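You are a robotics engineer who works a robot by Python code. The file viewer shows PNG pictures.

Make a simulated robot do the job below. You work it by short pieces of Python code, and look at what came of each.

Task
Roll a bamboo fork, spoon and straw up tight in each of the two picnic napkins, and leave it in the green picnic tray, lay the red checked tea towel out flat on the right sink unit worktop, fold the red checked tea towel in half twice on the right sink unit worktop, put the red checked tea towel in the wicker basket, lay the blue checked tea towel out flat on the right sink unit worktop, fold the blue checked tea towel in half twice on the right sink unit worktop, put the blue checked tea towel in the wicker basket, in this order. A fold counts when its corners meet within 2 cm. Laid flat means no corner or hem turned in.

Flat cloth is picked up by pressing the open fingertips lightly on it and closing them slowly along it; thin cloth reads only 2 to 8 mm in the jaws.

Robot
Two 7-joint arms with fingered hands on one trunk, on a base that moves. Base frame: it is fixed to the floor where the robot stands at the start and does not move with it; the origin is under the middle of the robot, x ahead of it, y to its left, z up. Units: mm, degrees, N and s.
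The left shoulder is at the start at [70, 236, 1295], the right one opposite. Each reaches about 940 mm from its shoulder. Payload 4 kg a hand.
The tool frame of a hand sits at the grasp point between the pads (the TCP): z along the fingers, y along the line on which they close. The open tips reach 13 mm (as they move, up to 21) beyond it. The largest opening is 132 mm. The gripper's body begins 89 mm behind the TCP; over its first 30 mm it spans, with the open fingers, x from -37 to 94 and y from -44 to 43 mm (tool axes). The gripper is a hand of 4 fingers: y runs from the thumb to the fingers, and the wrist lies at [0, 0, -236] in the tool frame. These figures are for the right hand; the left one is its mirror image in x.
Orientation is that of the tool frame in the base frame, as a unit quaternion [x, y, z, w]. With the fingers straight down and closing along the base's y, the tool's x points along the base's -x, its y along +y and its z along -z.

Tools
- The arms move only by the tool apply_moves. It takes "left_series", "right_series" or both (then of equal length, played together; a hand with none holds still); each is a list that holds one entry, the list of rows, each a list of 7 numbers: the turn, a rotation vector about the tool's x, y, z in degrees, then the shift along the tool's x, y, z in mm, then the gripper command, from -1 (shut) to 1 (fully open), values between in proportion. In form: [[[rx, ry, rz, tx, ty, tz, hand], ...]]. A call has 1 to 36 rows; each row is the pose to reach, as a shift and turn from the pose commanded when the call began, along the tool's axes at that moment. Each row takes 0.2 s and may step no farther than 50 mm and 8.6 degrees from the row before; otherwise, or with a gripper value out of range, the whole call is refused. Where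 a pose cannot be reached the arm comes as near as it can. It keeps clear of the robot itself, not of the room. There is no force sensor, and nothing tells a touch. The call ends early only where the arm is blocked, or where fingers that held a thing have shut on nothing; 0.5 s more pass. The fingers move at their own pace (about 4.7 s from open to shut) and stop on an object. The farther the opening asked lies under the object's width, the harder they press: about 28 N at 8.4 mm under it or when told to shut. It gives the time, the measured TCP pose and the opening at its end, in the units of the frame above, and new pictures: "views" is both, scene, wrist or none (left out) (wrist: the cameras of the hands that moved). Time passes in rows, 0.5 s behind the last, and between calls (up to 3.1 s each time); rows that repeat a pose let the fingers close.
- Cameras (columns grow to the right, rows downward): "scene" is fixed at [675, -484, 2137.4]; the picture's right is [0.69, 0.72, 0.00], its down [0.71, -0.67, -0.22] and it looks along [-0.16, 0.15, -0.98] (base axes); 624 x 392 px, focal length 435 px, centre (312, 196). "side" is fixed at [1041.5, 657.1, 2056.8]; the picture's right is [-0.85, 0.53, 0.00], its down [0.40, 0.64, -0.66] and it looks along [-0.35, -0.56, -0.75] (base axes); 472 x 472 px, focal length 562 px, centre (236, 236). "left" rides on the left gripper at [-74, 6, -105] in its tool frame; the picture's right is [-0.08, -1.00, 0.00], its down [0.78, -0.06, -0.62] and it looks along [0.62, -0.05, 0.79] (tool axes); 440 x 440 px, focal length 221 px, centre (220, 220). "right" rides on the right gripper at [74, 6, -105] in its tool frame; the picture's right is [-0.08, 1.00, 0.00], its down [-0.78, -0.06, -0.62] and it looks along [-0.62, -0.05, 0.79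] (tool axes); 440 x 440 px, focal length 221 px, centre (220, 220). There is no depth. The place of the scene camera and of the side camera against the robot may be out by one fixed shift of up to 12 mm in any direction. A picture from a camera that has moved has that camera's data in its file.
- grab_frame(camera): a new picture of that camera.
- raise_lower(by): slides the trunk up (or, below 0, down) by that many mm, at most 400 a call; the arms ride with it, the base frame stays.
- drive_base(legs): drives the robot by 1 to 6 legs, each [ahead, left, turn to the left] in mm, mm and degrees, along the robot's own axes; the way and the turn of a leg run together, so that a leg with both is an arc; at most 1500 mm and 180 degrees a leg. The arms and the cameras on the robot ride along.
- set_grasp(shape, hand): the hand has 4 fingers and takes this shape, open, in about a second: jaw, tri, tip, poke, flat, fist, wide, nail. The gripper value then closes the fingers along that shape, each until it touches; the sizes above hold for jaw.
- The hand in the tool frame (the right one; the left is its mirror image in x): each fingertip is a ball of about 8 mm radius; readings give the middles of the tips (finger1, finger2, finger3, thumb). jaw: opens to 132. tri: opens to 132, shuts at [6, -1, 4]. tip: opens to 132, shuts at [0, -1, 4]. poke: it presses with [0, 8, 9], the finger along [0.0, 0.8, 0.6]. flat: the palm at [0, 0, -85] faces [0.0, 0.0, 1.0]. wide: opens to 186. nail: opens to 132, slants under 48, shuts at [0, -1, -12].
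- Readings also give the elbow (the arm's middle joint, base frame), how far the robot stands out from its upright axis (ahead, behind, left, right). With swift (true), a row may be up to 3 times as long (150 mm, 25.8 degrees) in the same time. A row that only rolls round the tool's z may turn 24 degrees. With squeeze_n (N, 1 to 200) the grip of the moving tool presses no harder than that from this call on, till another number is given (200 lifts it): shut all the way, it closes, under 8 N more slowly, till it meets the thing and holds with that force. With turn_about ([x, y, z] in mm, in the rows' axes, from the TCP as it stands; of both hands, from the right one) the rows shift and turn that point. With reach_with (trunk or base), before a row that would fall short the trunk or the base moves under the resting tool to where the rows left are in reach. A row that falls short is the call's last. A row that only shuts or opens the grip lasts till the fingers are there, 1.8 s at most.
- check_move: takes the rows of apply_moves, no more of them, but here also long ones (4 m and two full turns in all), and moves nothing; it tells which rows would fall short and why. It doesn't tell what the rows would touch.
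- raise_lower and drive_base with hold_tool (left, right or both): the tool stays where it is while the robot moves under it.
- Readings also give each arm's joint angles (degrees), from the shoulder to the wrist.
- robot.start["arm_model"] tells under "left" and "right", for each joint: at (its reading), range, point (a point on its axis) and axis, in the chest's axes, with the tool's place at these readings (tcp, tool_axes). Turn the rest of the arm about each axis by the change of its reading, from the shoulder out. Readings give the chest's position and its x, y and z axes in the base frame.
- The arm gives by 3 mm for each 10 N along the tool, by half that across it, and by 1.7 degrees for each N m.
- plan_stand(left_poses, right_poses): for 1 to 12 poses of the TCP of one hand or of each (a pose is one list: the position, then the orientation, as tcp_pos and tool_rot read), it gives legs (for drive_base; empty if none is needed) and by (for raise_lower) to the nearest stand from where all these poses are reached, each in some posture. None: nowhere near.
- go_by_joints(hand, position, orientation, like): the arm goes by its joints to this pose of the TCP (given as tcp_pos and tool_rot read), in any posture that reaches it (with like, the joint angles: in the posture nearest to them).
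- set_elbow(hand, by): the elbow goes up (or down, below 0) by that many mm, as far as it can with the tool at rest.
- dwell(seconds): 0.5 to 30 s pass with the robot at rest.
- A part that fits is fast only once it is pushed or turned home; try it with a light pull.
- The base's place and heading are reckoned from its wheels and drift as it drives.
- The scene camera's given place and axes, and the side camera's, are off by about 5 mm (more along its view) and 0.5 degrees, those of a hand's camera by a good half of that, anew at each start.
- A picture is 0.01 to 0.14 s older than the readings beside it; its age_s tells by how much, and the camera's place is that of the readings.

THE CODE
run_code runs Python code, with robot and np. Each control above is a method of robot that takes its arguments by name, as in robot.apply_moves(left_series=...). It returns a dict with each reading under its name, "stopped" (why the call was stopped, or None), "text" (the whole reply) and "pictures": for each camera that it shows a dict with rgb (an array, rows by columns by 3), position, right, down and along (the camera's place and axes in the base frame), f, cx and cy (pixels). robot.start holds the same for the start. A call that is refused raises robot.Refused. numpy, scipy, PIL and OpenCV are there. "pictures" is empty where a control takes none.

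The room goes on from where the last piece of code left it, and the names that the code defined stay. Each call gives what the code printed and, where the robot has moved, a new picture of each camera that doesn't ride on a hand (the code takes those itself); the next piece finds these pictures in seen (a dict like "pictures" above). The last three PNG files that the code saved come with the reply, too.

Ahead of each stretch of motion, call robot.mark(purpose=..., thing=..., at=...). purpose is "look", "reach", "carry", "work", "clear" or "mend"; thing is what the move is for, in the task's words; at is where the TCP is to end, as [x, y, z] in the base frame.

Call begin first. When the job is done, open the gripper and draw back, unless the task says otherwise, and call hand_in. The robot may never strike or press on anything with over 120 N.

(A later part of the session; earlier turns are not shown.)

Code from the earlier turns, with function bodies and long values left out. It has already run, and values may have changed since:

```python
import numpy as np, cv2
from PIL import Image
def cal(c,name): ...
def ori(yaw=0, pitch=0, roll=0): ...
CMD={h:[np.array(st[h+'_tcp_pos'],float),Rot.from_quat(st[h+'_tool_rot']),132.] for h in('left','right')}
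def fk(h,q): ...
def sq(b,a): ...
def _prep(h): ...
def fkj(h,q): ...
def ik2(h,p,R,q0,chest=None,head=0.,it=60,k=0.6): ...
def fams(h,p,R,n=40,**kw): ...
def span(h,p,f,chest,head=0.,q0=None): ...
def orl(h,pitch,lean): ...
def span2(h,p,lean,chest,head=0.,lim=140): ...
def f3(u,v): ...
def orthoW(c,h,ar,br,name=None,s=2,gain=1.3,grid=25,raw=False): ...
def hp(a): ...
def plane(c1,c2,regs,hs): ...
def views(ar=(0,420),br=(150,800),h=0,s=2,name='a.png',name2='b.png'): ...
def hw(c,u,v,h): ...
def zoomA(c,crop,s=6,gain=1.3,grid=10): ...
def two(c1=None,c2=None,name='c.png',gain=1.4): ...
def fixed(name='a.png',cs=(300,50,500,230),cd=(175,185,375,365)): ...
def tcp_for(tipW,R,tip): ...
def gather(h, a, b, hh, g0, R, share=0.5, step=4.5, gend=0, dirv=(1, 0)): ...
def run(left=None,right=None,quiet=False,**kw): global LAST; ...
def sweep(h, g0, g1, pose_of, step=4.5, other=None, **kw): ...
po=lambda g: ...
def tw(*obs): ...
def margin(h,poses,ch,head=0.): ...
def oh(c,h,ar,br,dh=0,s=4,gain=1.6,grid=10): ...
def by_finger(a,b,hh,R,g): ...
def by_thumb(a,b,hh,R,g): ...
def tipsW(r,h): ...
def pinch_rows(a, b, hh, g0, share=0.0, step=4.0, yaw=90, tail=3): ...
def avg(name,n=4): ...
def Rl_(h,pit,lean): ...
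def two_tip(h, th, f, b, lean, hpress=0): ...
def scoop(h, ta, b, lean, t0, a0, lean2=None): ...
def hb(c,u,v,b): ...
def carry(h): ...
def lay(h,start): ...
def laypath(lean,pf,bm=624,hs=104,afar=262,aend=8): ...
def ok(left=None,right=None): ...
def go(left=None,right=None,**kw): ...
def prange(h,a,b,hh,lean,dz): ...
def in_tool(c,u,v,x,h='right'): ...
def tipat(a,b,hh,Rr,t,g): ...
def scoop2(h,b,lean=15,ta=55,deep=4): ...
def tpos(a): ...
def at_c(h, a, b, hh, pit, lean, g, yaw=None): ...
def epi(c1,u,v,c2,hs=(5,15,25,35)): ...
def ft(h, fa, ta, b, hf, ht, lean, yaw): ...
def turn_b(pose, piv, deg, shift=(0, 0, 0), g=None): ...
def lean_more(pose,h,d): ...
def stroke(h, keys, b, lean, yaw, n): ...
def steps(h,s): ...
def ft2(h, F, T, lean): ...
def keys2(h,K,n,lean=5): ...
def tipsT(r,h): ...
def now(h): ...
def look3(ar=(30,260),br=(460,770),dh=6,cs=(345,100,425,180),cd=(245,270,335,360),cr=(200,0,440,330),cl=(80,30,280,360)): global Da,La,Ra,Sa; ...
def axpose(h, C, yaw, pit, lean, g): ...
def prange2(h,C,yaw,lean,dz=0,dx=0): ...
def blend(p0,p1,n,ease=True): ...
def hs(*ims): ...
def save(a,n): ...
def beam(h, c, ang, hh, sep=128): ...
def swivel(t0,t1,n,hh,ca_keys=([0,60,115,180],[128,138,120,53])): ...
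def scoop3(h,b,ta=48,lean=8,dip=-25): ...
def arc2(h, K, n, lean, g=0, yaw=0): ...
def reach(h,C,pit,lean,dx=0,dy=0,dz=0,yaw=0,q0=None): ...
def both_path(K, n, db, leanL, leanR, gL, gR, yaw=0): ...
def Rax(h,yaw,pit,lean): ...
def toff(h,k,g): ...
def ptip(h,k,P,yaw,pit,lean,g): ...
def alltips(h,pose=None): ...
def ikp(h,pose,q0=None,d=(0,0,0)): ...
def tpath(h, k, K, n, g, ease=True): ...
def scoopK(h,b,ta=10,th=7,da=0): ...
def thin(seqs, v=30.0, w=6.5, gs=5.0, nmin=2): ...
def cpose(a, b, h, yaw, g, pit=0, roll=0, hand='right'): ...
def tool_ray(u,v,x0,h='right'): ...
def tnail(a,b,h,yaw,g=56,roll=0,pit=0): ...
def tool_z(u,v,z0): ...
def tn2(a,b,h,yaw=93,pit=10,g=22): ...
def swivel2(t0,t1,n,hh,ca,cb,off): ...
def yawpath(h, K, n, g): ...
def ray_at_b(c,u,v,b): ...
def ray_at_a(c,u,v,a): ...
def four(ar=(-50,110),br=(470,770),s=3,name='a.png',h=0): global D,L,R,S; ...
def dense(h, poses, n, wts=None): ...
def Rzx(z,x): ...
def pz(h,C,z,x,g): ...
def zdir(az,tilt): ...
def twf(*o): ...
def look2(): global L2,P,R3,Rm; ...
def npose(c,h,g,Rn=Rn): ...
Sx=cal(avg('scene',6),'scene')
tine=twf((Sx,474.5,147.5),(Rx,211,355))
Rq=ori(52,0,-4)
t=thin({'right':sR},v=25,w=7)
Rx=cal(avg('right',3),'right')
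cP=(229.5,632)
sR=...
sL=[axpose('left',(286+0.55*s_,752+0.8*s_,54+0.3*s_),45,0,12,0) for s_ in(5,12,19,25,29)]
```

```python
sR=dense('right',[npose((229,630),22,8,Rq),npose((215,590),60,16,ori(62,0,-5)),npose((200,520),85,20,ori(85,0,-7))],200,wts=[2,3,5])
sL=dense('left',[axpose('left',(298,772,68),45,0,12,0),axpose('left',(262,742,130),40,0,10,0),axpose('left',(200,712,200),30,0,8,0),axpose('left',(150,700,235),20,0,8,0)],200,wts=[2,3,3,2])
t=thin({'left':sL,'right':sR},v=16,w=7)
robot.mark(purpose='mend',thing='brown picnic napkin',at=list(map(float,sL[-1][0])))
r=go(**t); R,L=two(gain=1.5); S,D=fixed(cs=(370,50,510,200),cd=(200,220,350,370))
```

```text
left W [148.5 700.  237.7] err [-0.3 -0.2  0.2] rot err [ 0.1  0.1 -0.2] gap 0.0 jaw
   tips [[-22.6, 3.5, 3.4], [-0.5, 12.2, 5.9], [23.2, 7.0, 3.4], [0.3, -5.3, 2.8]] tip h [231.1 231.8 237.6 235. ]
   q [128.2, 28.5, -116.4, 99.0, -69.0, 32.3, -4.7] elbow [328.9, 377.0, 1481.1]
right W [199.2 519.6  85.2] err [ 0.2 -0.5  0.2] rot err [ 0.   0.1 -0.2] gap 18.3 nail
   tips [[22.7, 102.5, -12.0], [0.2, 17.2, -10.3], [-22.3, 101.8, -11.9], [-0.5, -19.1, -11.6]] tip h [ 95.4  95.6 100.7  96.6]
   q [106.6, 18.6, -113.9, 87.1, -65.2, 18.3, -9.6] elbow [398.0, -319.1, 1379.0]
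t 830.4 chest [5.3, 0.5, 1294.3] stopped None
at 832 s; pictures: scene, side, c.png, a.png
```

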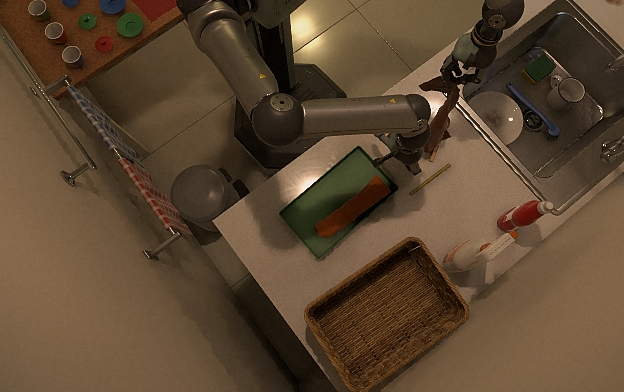

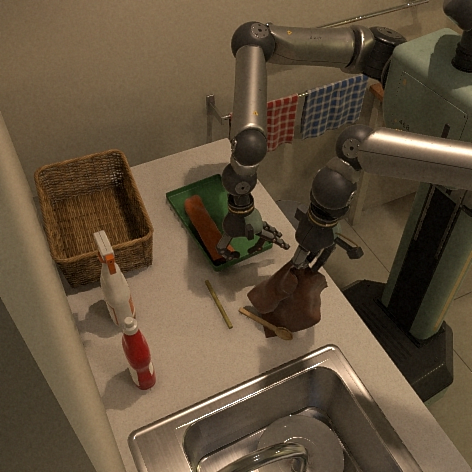

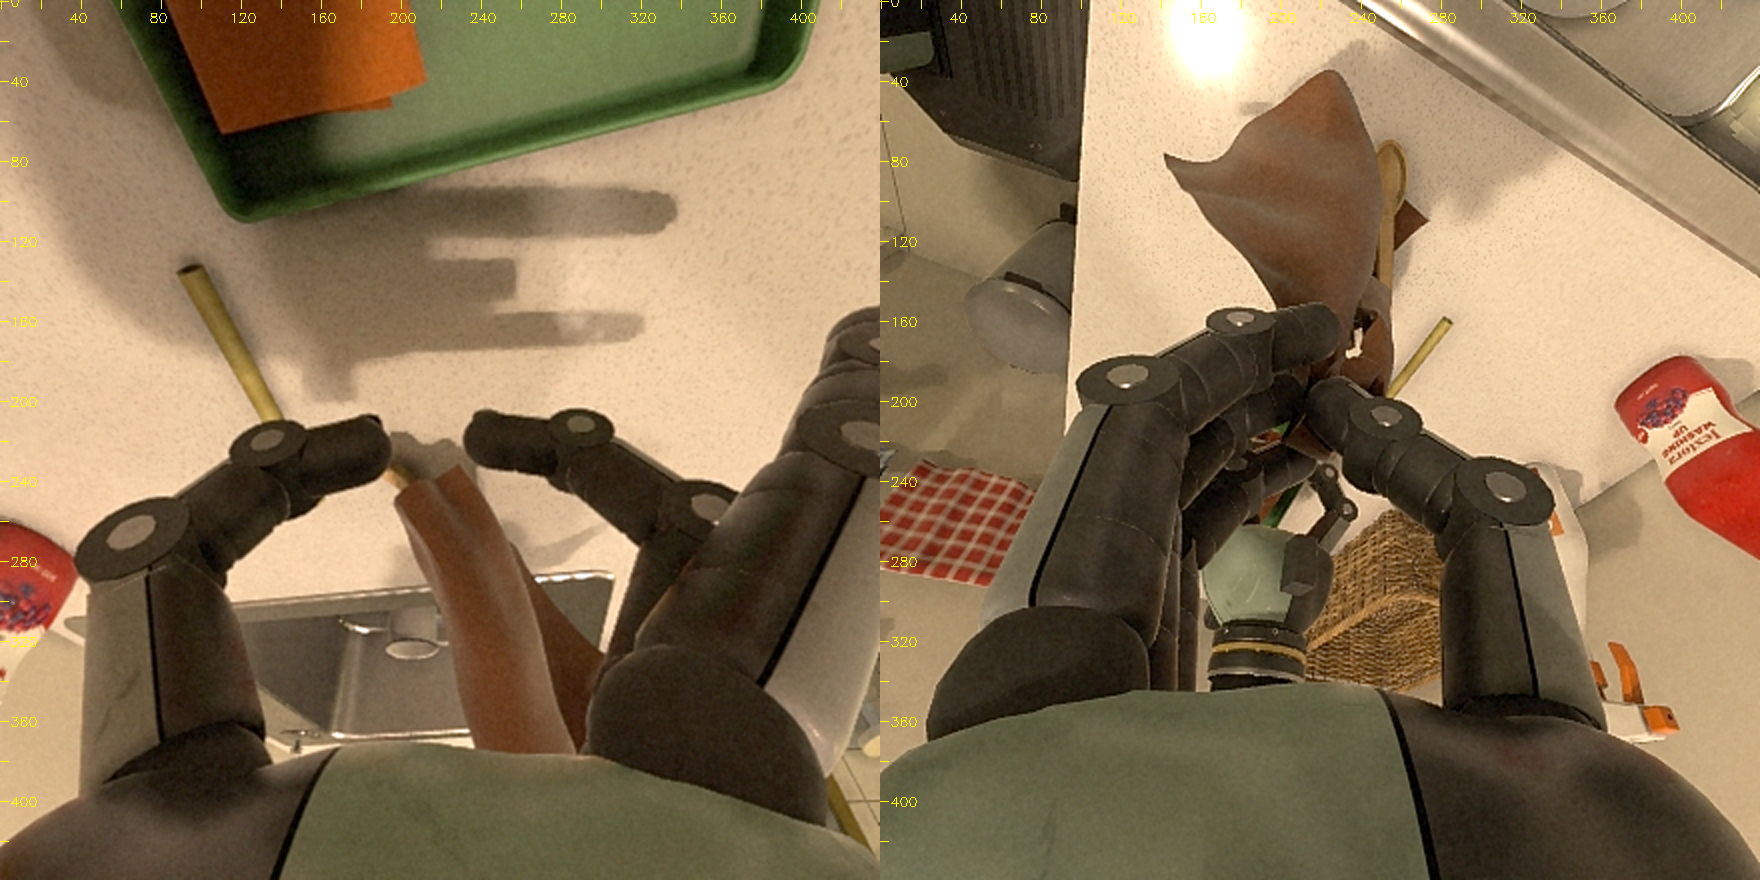

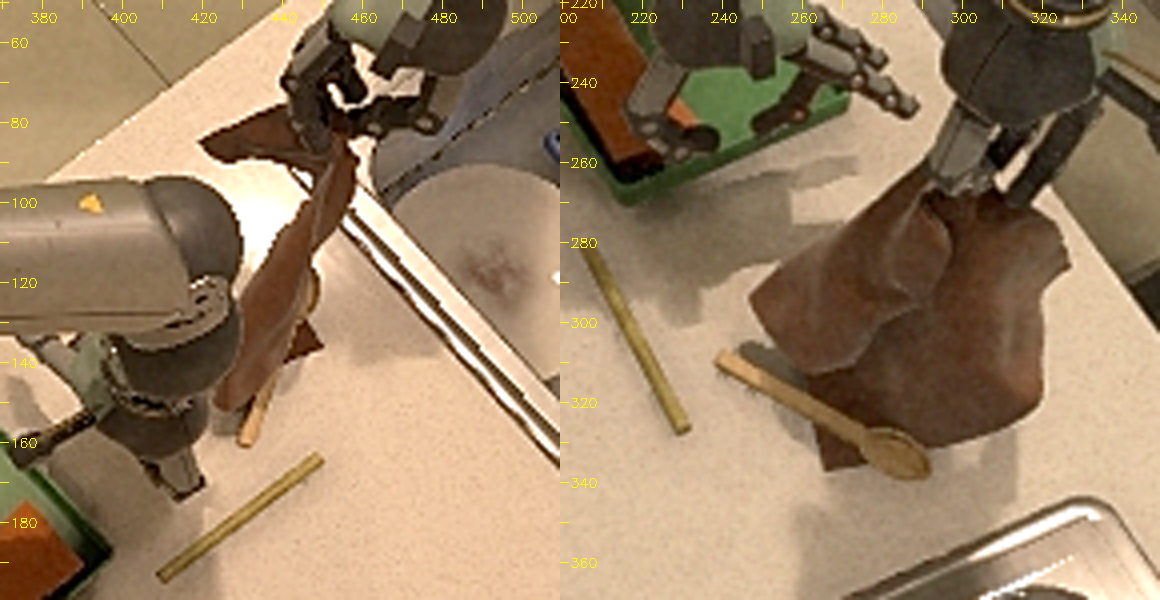

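```python
S=avg('scene',8); D=avg('side',8); L=avg('left',6); R=avg('right',6)
Image.fromarray(np.hstack([zoomA(S,(410,70,480,170),9,2.0),zoomA(D,(235,250,335,350),9,2.0)])).save('a.png')
Image.fromarray(np.hstack([zoomA(R,(180,215,320,380),6,2.2),zoomA(L,(200,100,290,210),9,2.0)])).save('b.png')
```

```text
at 832 s; pictures: a.png, b.png
```

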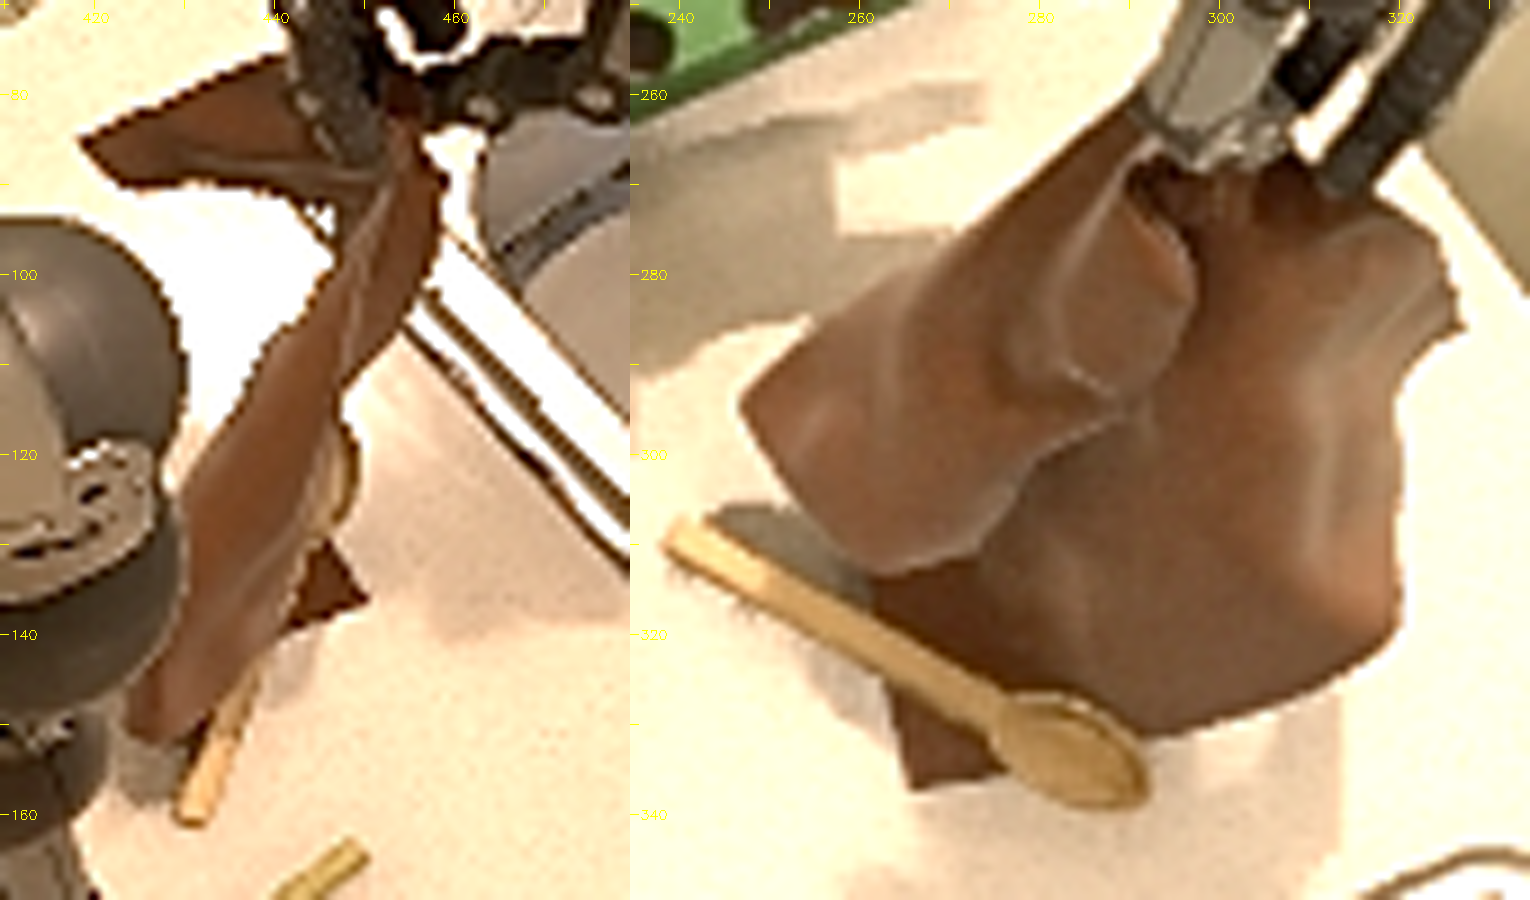

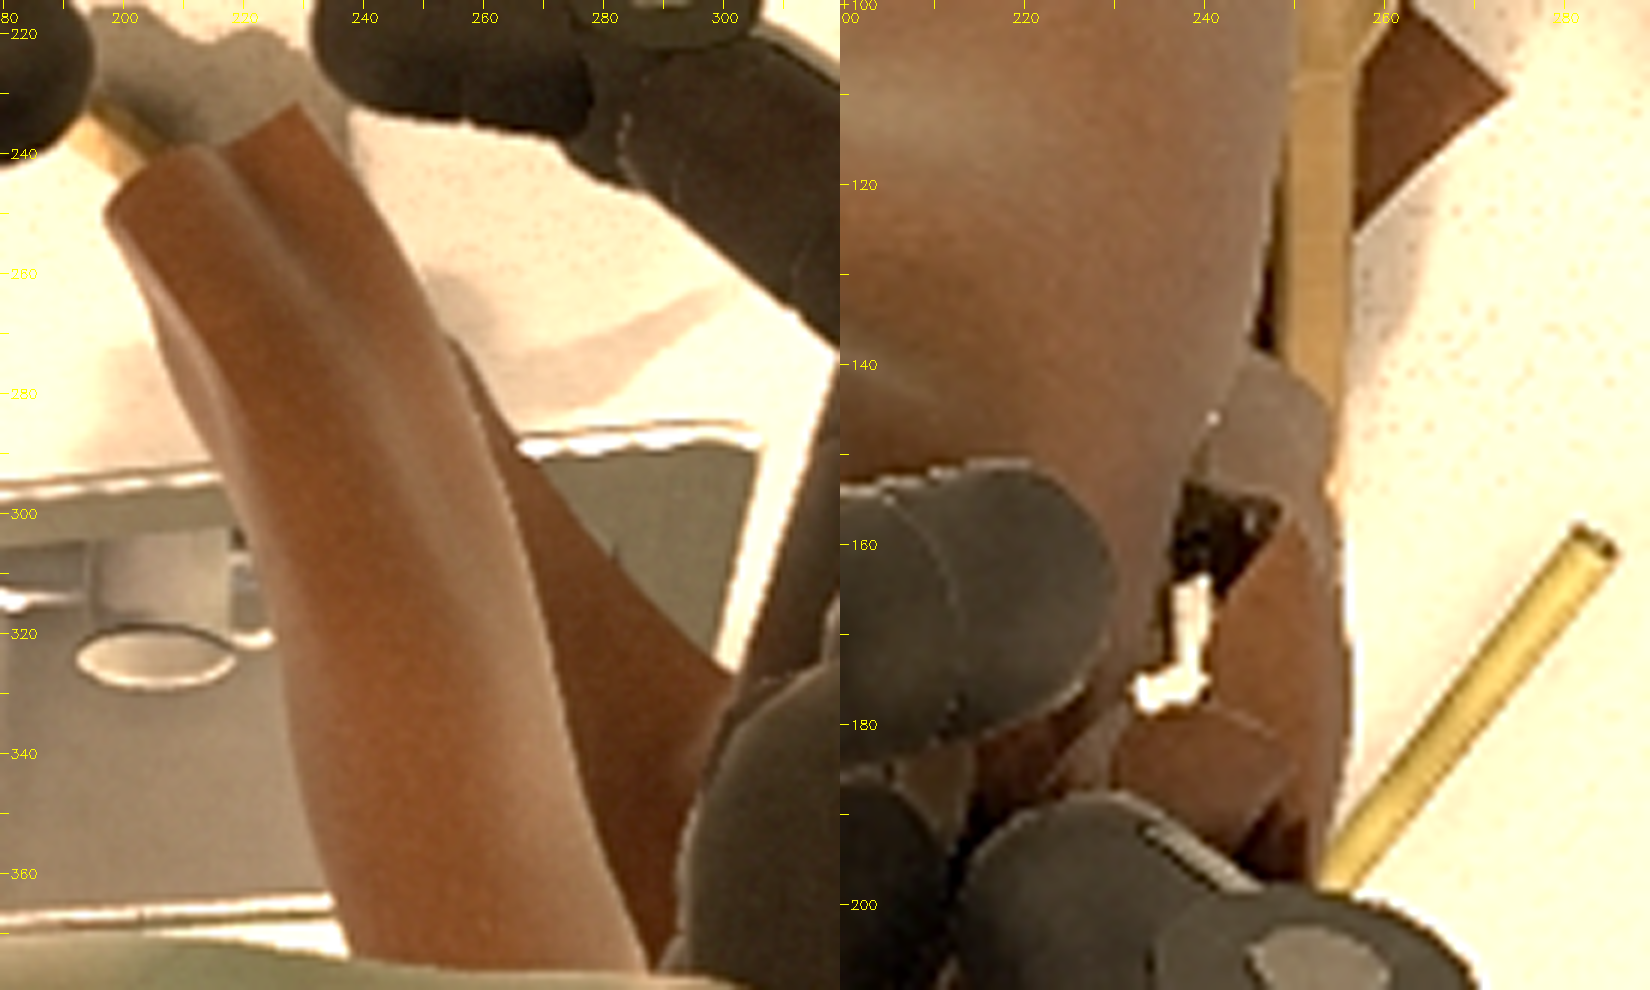

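```python
L=avg('left',16)
Image.fromarray(np.hstack([zoomA(L,(205,135,265,205),14,4.5),zoomA(avg('side',12),(265,255,325,325),14,3.0)])).save('b.png')
```

```text
at 832 s; pictures: b.png
```

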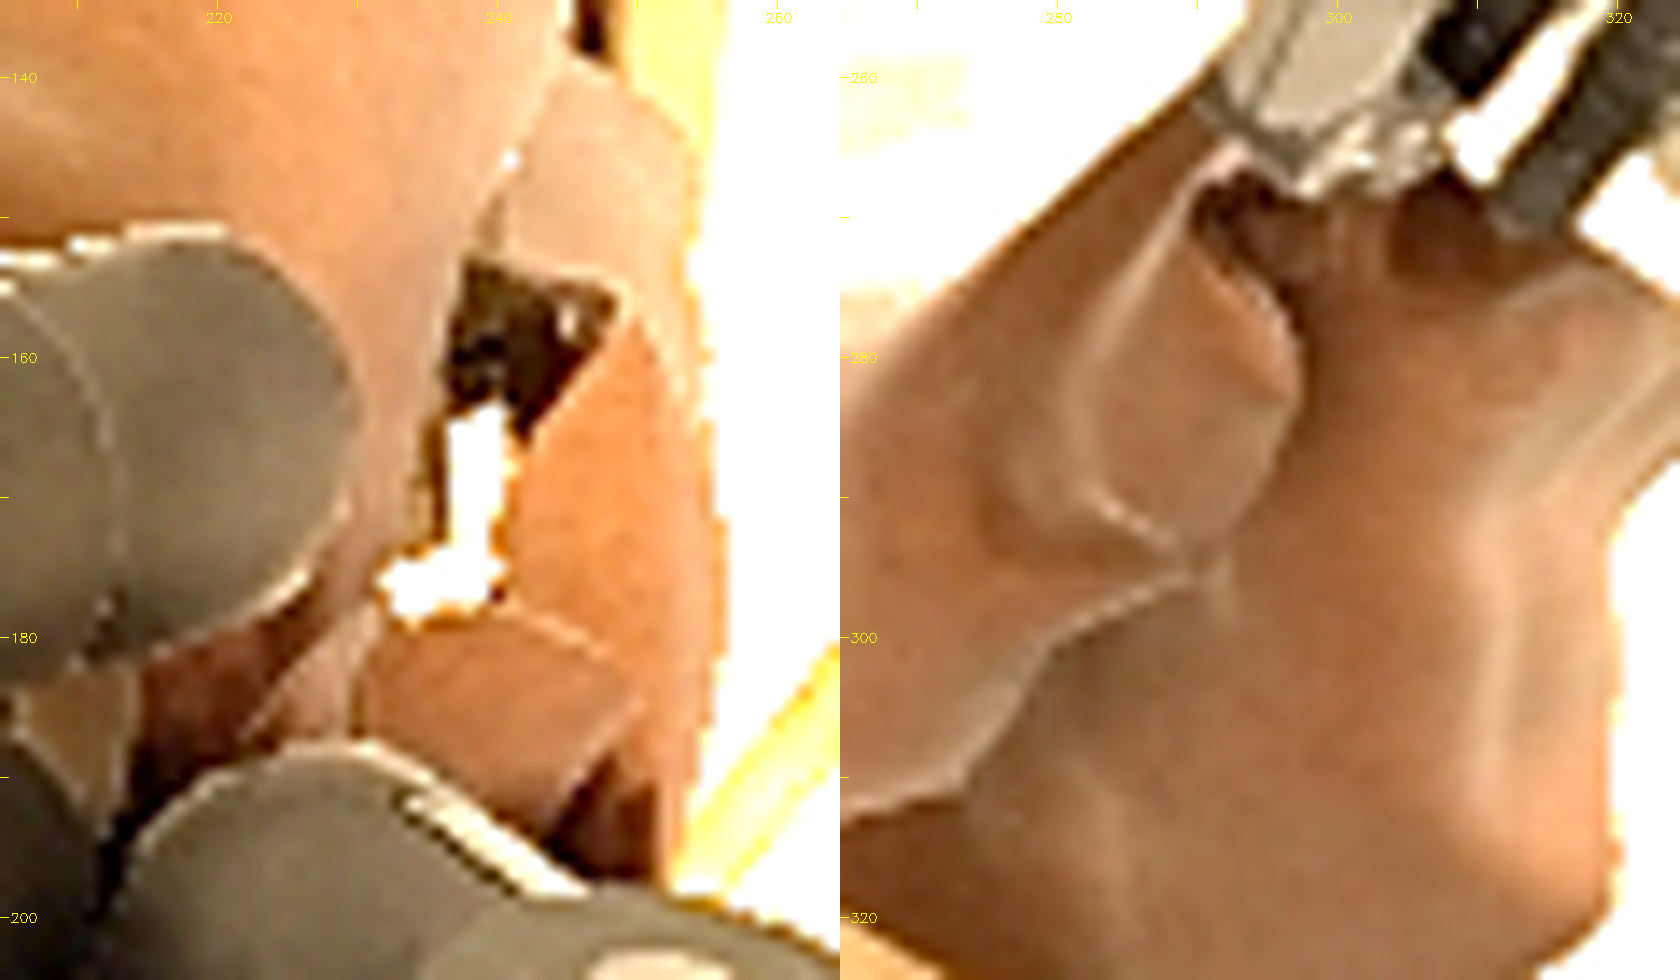

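```python
sL=dense('left',[axpose('left',(120,715,262),20,0,8,0),axpose('left',(88,748,268),20,0,8,0)],100)
t=thin({'left':sL},v=14,w=7)
r=go(**t); R,L=two(gain=1.5); S,D=fixed(cs=(370,30,510,200),cd=(200,220,370,390))
```

```text
left W [ 86.3 747.5 271.1] err [-0.5 -0.7  0.6] rot err [-0.   0.2 -0.2] gap 0.0 jaw
   tips [[-22.6, 3.5, 3.4], [-0.5, 12.2, 5.9], [23.2, 7.0, 3.4], [0.3, -5.3, 2.8]] tip h [264.5 265.2 271.  268.4]
   q [139.1, 38.7, -120.0, 111.7, -70.0, 36.1, -3.7] elbow [269.9, 431.0, 1502.0]
t 833.8 chest [5.3, 0.7, 1293.6] stopped None
at 835 s; pictures: scene, side, c.png, a.png
```

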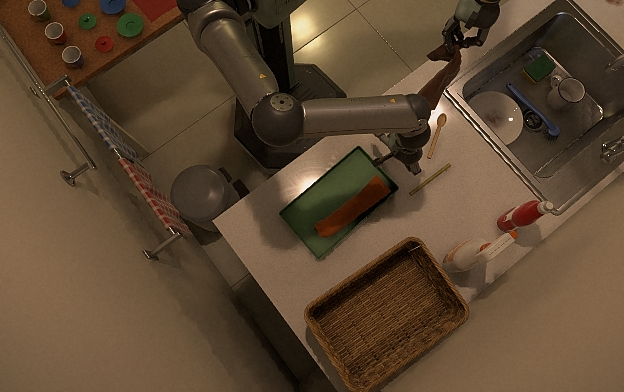

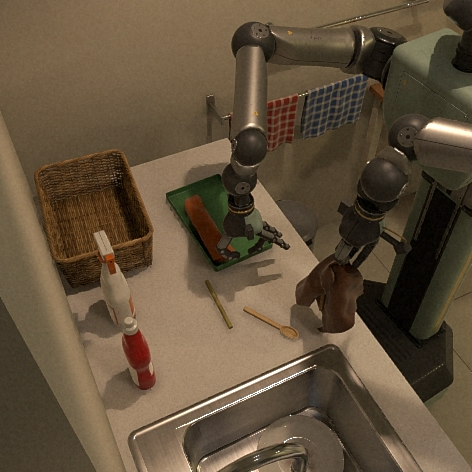

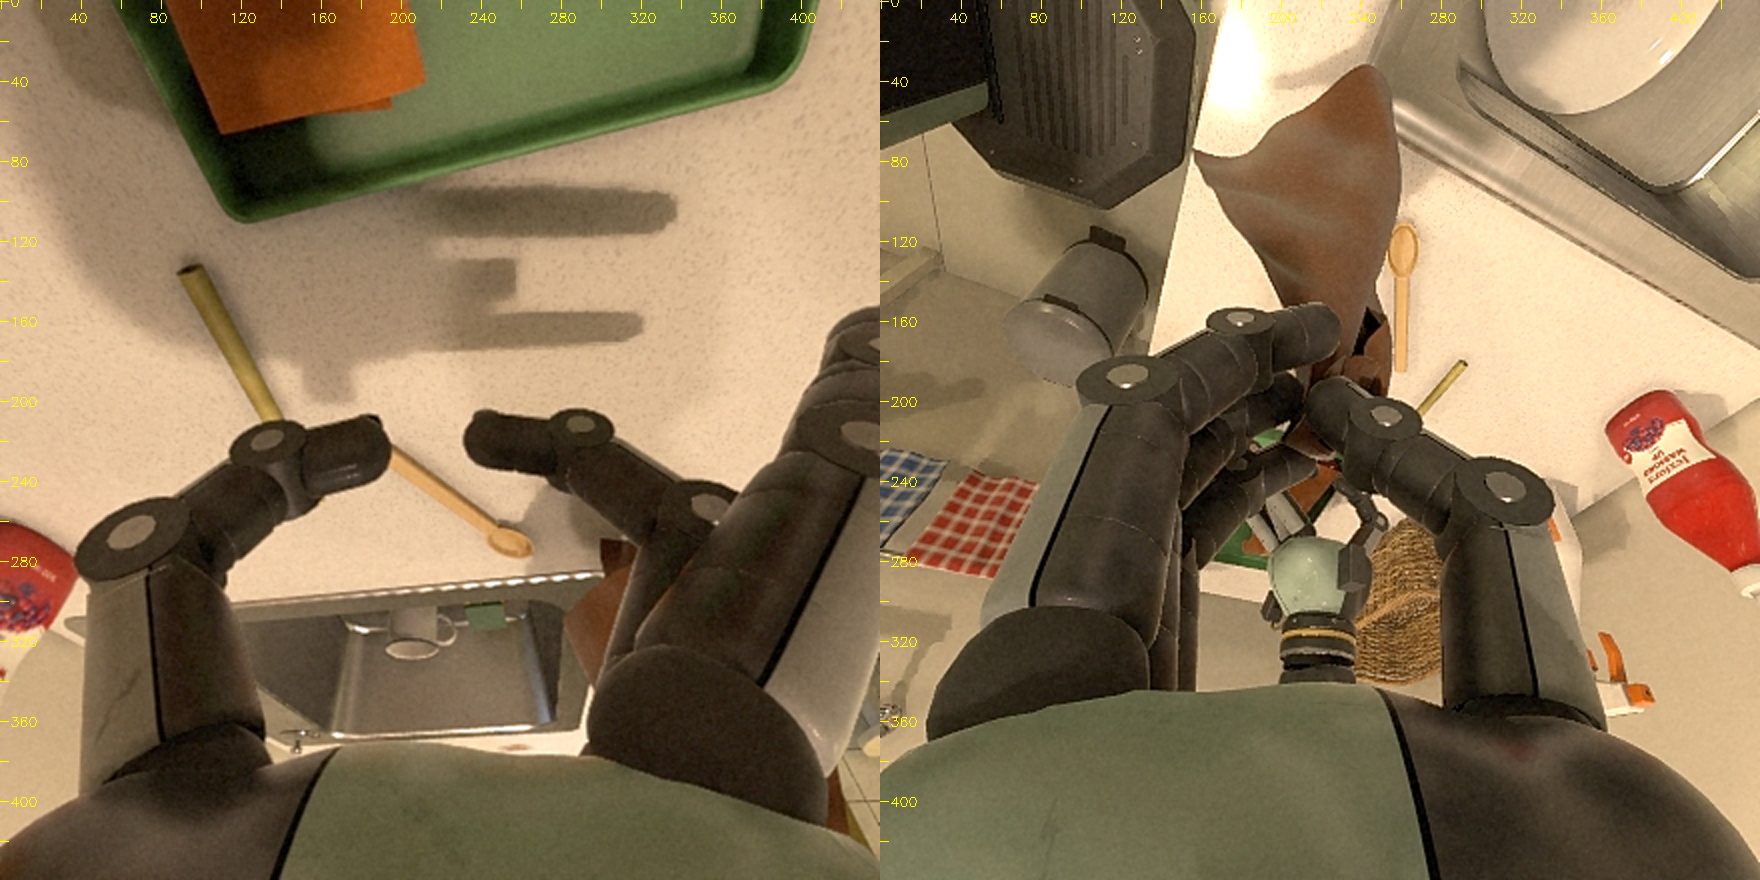

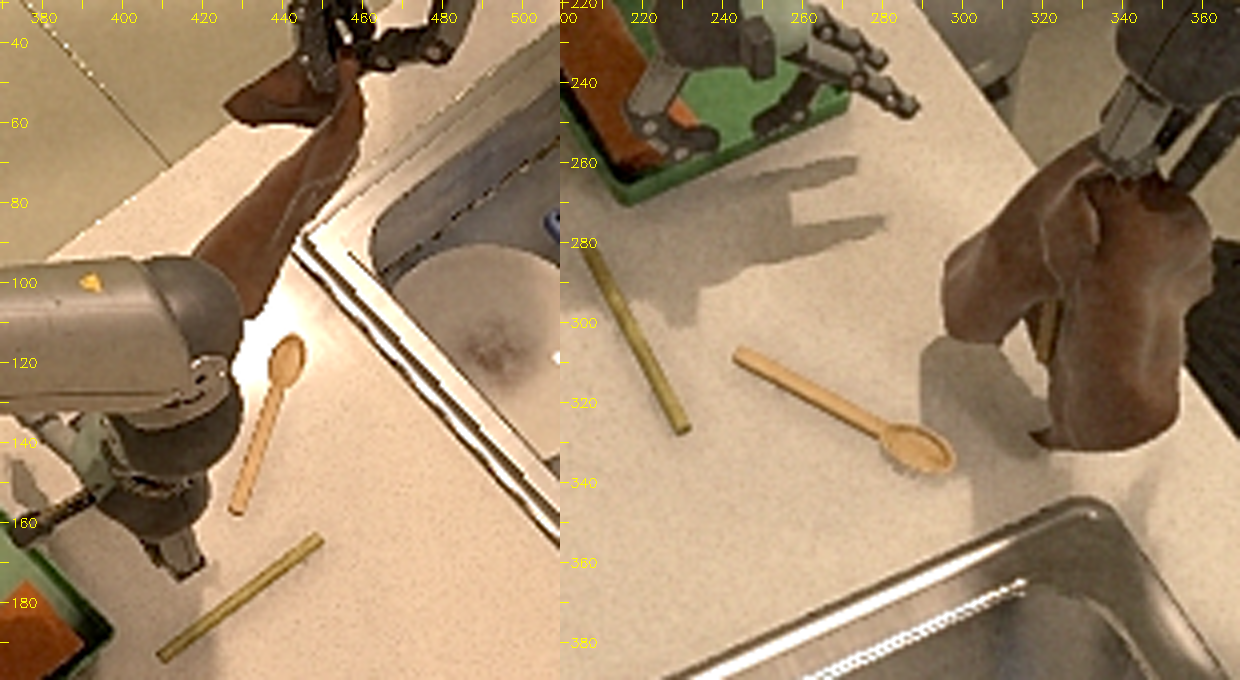

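```python
S=avg('scene',8); D=avg('side',10); L=avg('left',8); R=avg('right',6)
Image.fromarray(np.hstack([zoomA(S,(410,35,475,125),10,2.0),zoomA(D,(285,250,370,340),10,2.4)])).save('a.png')
Sx,Dx,Lx,Rx=cal(S,'scene'),cal(D,'side'),cal(L,'left'),cal(R,'right')
for h in(20,40,60,80,100): print(h,hw(Dx,320.5,309.5,h),hw(Dx,322,295,h+60))
print('spoon',hw(Sx,428.5,157.5,3),hw(Sx,444,113.5,6),hw(Dx,243.5,307.5,3),hw(Dx,298,335,8))
```

```text
20 [ 84.1 701.9  20. ] [ 87.2 700.6  80. ]
40 [ 93.1 712.4  40. ] [ 96.6 711.6 100. ]
60 [102.1 722.8  60. ] [106.1 722.7 120. ]
80 [111.2 733.2  80. ] [115.6 733.7 140. ]
100 [120.2 743.7 100. ] [125.  744.8 160. ]
spoon [240.9 610.3   3. ] [165.9 736.6   6. ] [241.7 606.6   3. ] [163.  733.5   8. ]
at 836 s; pictures: a.png
```

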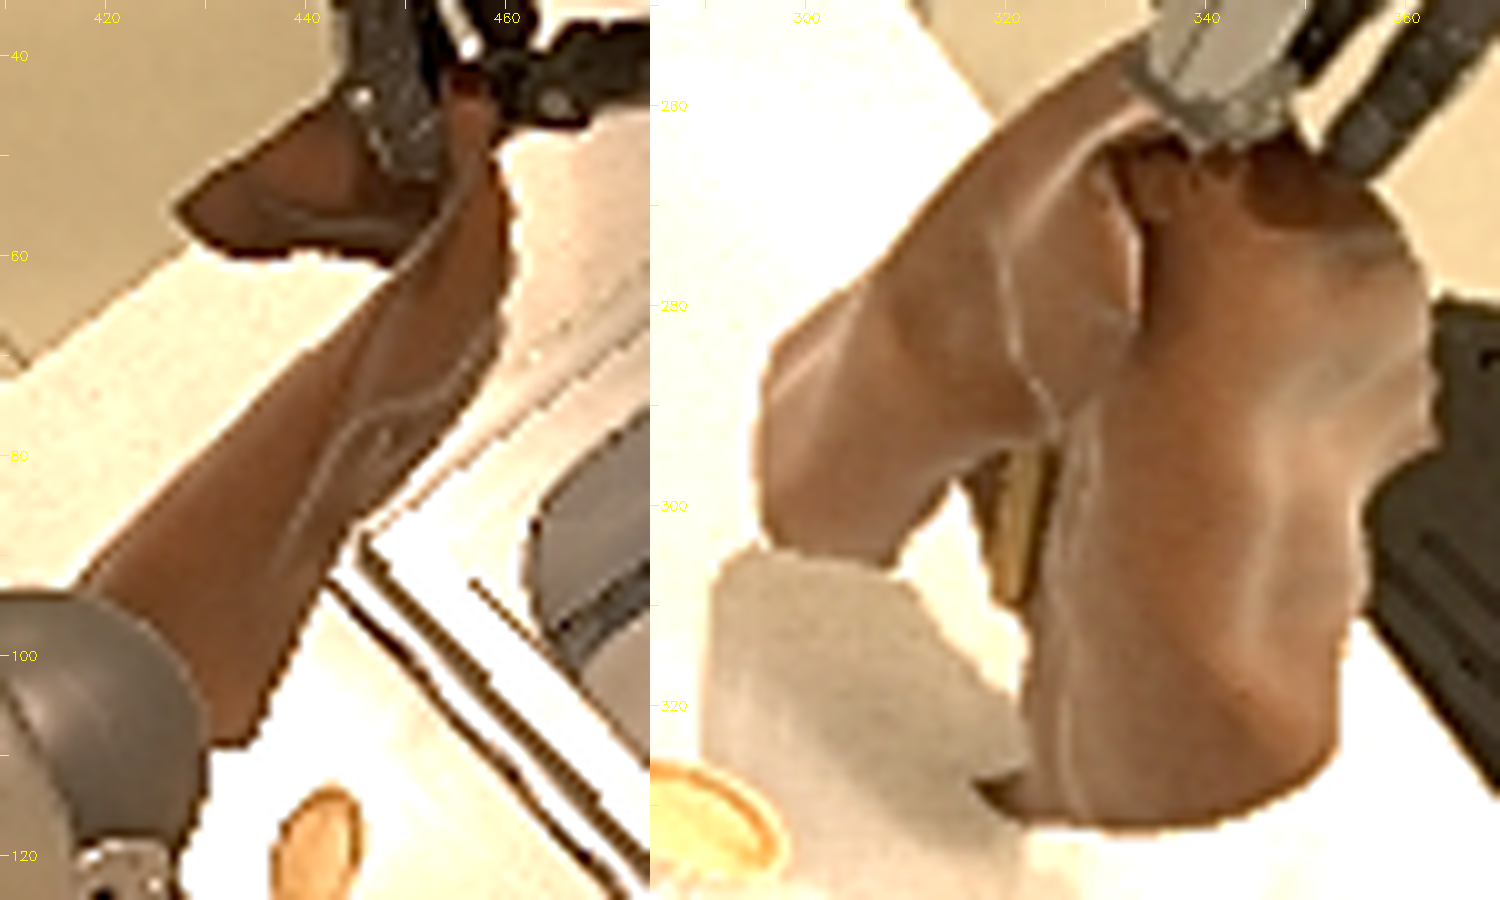

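```python
e0=np.array([241.3,608.5]); e1=np.array([164.5,735]); d=(e1-e0)/np.linalg.norm(e1-e0); ang=np.degrees(np.arctan2(d[1],d[0])); cS=e0+d*58; print(ang,cS)
Rs=ori(ang,0,-7)
sR=dense('right',[npose((215,600),62,20,ori(108,0,-7)),npose(cS,28,20,Rs)],100)
t=thin({'right':sR},v=25,w=7)
robot.mark(purpose='mend',thing='bamboo spoon',at=list(map(float,npose(cS,2.3,20,Rs)[0])))
r=go(**t); R,L=two(gain=1.5)
Image.fromarray(oh(R,'right',(160,270),(590,740),dh=3,s=6)).save('b.png')
```

```text
121.26254975322088 [211.20029095 658.07829681]
right W [210.  657.3  28. ] err [-0.3 -0.2  0.1] rot err [ 0.3 -0.  -0.2] gap 18.3 nail
   tips [[22.7, 102.5, -12.0], [0.2, 17.2, -10.3], [-22.3, 101.8, -11.9], [-0.5, -19.1, -11.6]] tip h [30.5 37.  35.1 40.9]
   q [100.9, -6.0, -121.8, 63.0, -56.8, 25.2, -40.9] elbow [409.9, -172.9, 1343.0]
t 837.5 chest [5.2, 1.2, 1293.7] stopped None
at 838 s; pictures: scene, side, c.png, b.png
```

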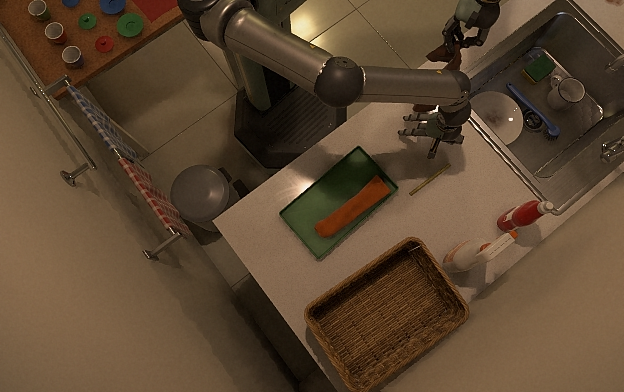

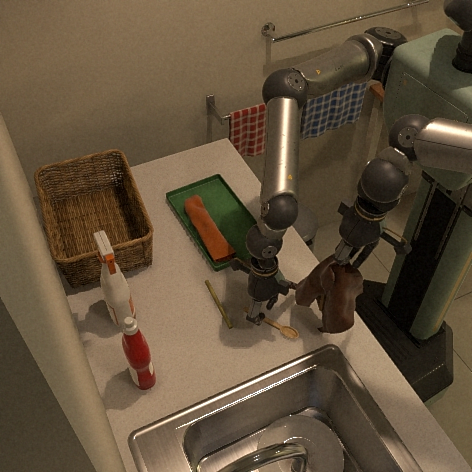

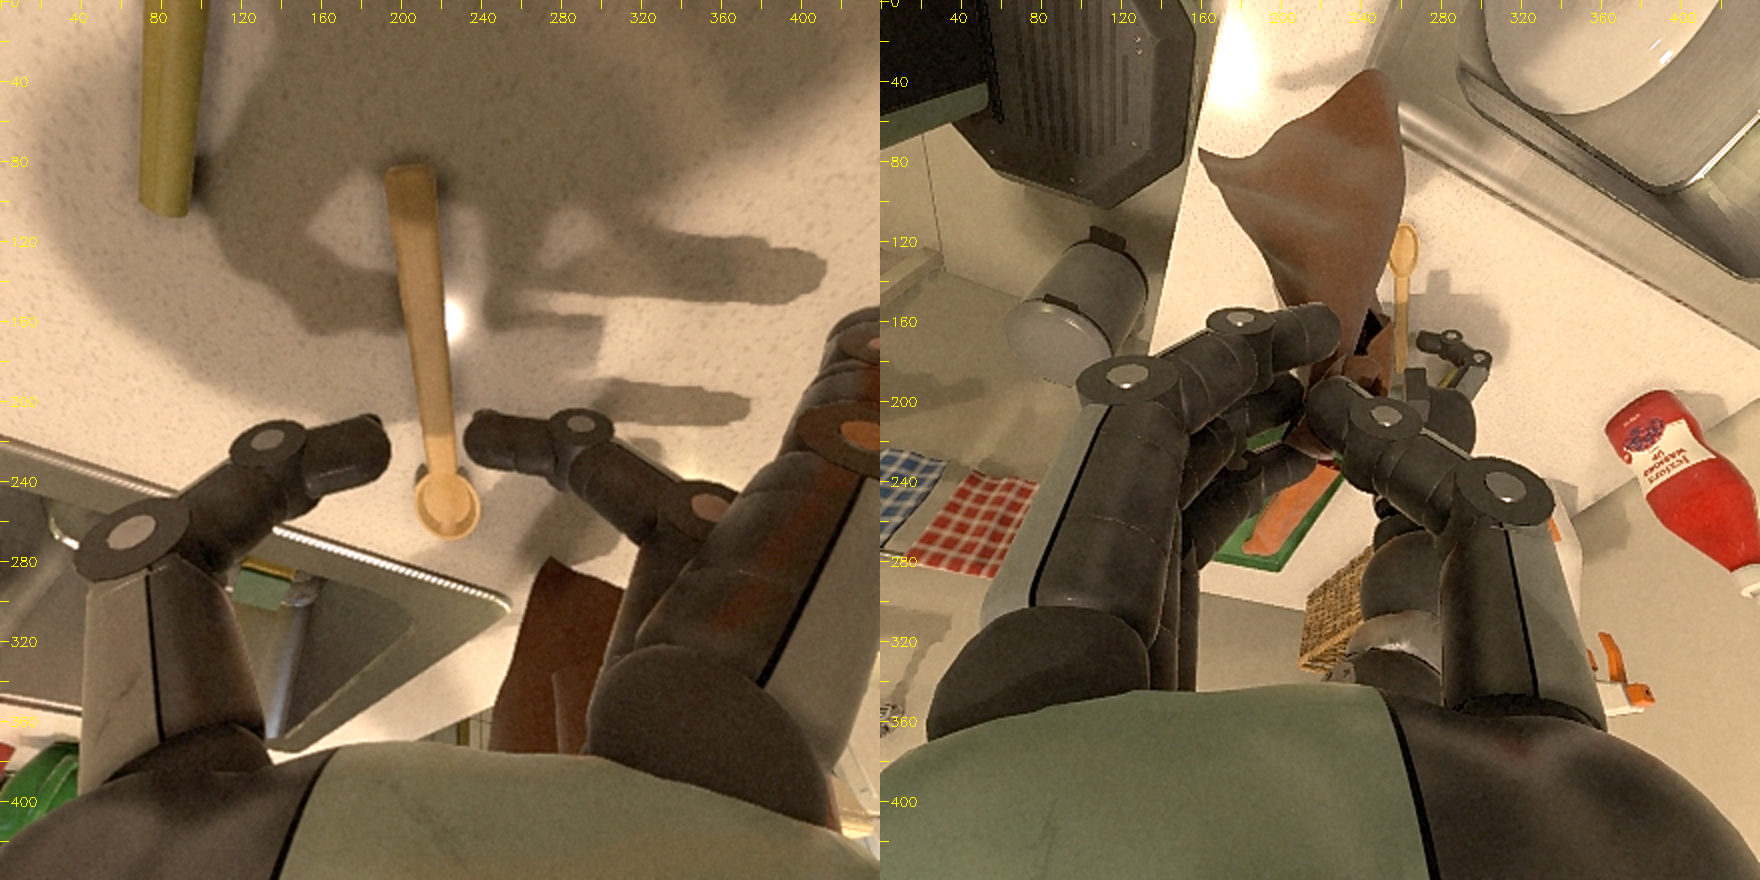

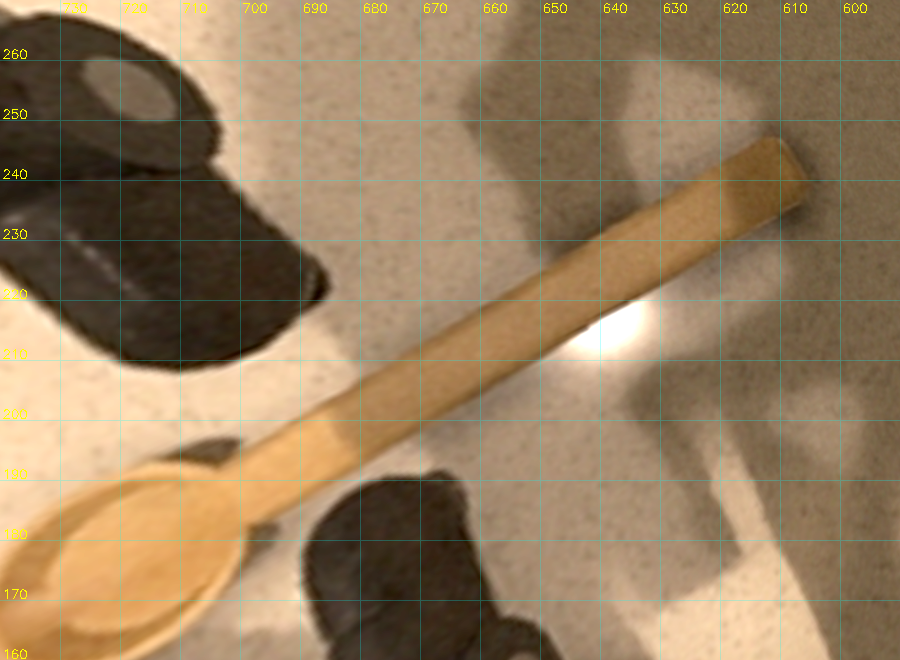

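```python
cS=np.array([212.0,659.0])+np.array([-0.85,-0.52])*1.0
r=go(right=[npose(cS,h,20,Rs) for h in(21,13,7,3.5,2.3)]+[npose(cS,2.3,0,Rs)]*2+[npose(cS,h,0,Rs) for h in(8,16,24,32)],squeeze_n=5)
R,L=two(gain=1.5)
```

```text
right W [210.1 658.2  32. ] err [-0.2  0.2  0.1] rot err [ 0.3 -0.  -0.1] gap 5.1 nail
   tips [[23.1, 83.7, 2.2], [-0.7, 9.5, -10.9], [-22.9, 83.4, 1.1], [0.1, -13.6, -11.9]] tip h [21.7 42.2 27.6 44.7]
   q [102.0, -6.3, -122.9, 63.6, -55.7, 26.4, -39.8] elbow [408.0, -171.1, 1348.0]
t 842.0 chest [5.0, 1.7, 1293.6] stopped None
at 842 s; pictures: scene, side, c.png
```

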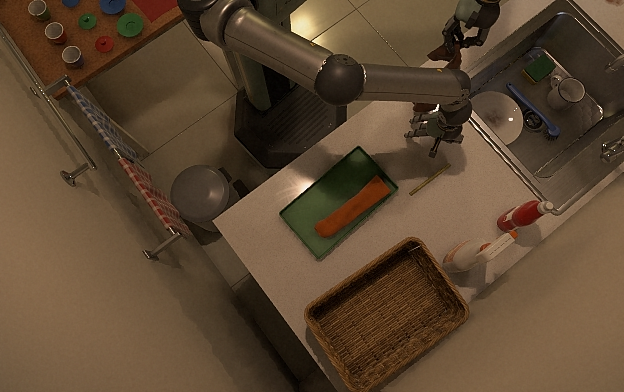

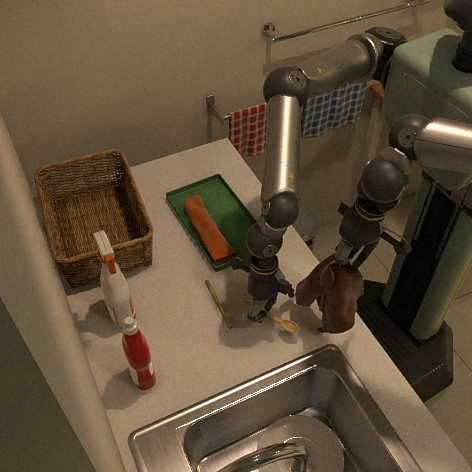

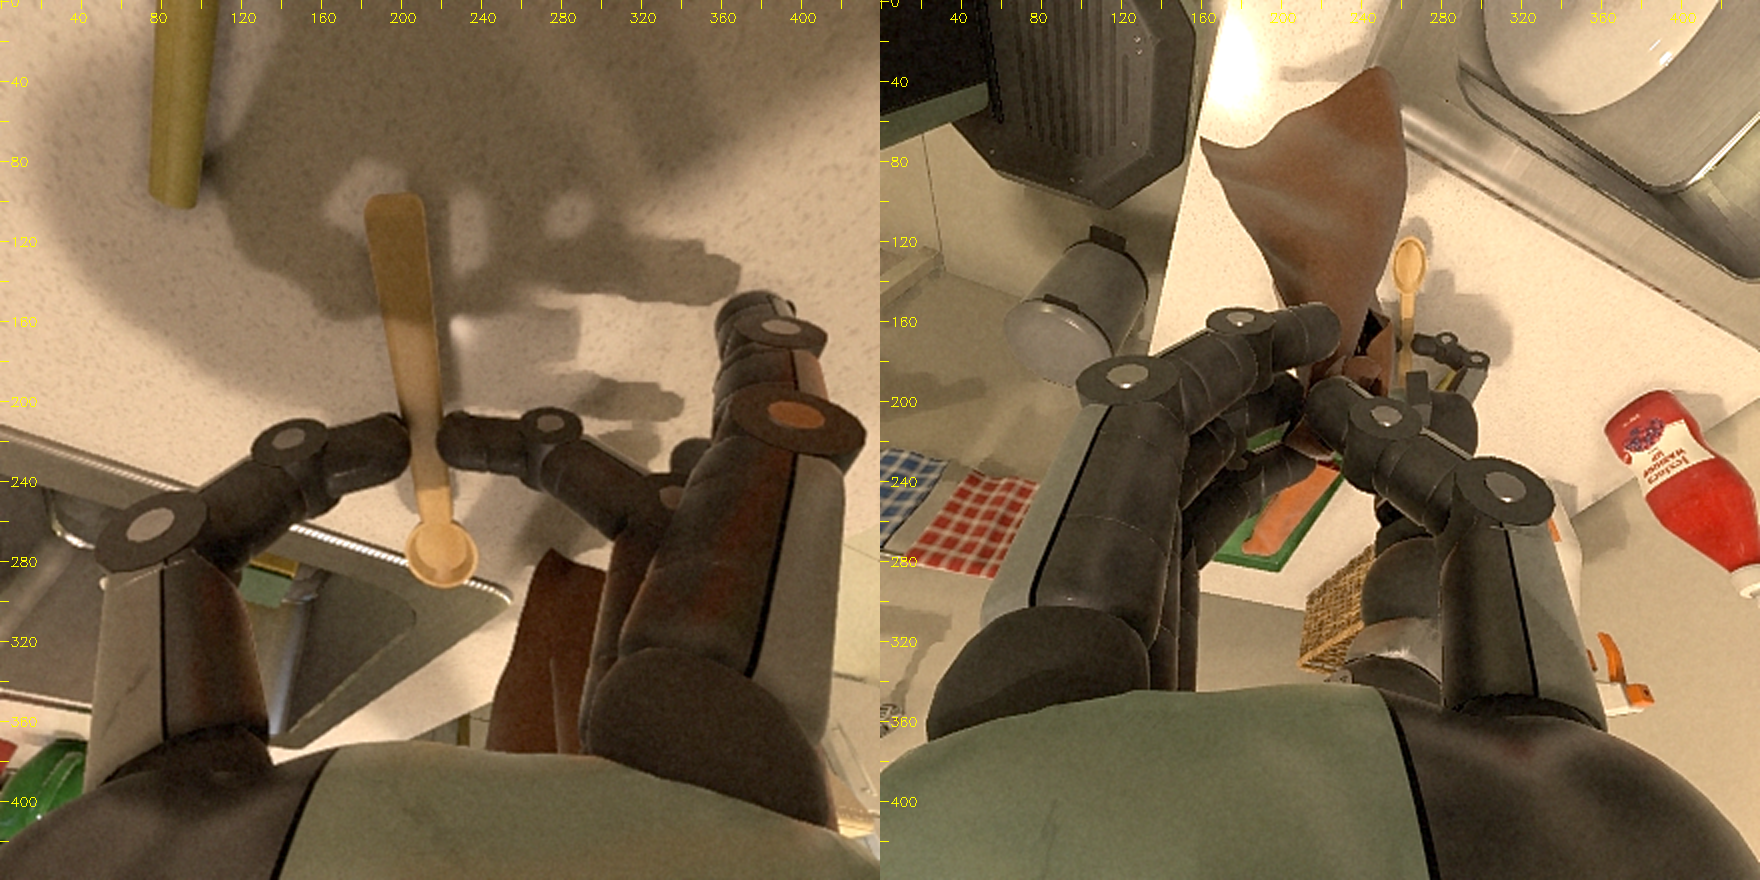

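```python
Rk=ori(90,0,-5); cK=(32,372)
sR=dense('right',[npose((185,590),58,0,ori(112,0,-7)),npose((100,440),62,0,ori(96,0,-6)),npose((40,378),34,0,Rk),npose(cK,4,0,Rk)],240,wts=[3,5,3,2])
sL=dense('left',[axpose('left',(95,745,272),15,0,8,0),axpose('left',(150,680,282),-20,0,8,0),axpose('left',(215,590,280),-62,0,8,0),axpose('left',(228,565,276),-70,0,8,0)],240,wts=[3,4,4,2])
t=thin({'left':sL,'right':sR},v=22,w=6); n=len(t['left'])
t['right']+=[npose(cK,3.3,7,Rk),npose(cK,3.3,13,Rk),npose(cK,3.3,19,Rk),npose(cK,11,20,Rk),npose((34,375),32,20,Rk),npose((42,385),60,20,Rk)]
print(n,ok(**t))
```

```text
19 True
at 842 s; pictures: scene, side
```

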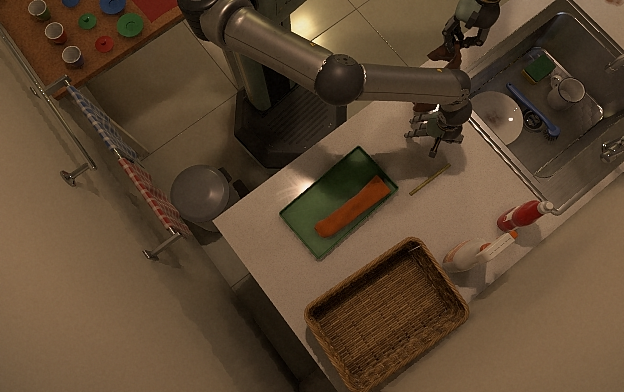

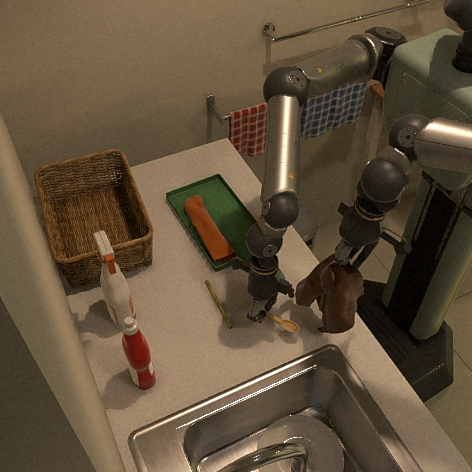

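```python
robot.mark(purpose='mend',thing='bamboo spoon and brown picnic napkin',at=list(map(float,npose(cK,3.3,0,Rk)[0])))
r=go(**t); R,L=two(gain=1.5); S,D=fixed(cs=(300,60,500,230),cd=(180,180,350,350))
```

```text
left W [226.2 563.4 278.9] err [-2.1 -2.8  0.4] rot err [ 0.3 -0.1 -0.1] gap 0.0 jaw
   tips [[-22.6, 3.5, 3.4], [-0.5, 12.2, 5.9], [22.6, 5.9, 3.9], [0.3, -5.3, 2.8]] tip h [272.4 272.9 278.1 276.2]
   q [129.9, -15.0, -145.6, 53.7, -53.8, 76.1, -93.9] elbow [340.9, 128.2, 1487.1]
right W [ 41.4 384.8  59.7] err [ 0.4 -0.2 -0.3] rot err [-0.1 -0.2 -0.3] gap 20.0 nail
   tips [[23.4, 103.4, -12.2], [-0.1, 18.8, -11.1], [-23.6, 102.1, -11.0], [-0.3, -19.4, -12.7]] tip h [69.9 70.8 72.9 72.3]
   q [112.5, 44.8, -120.2, 129.7, -64.3, 3.6, -2.9] elbow [322.0, -460.9, 1382.0]
t 849.4 chest [5.0, -1.7, 1294.2] stopped None
at 851 s; pictures: scene, side, c.png, a.png
```

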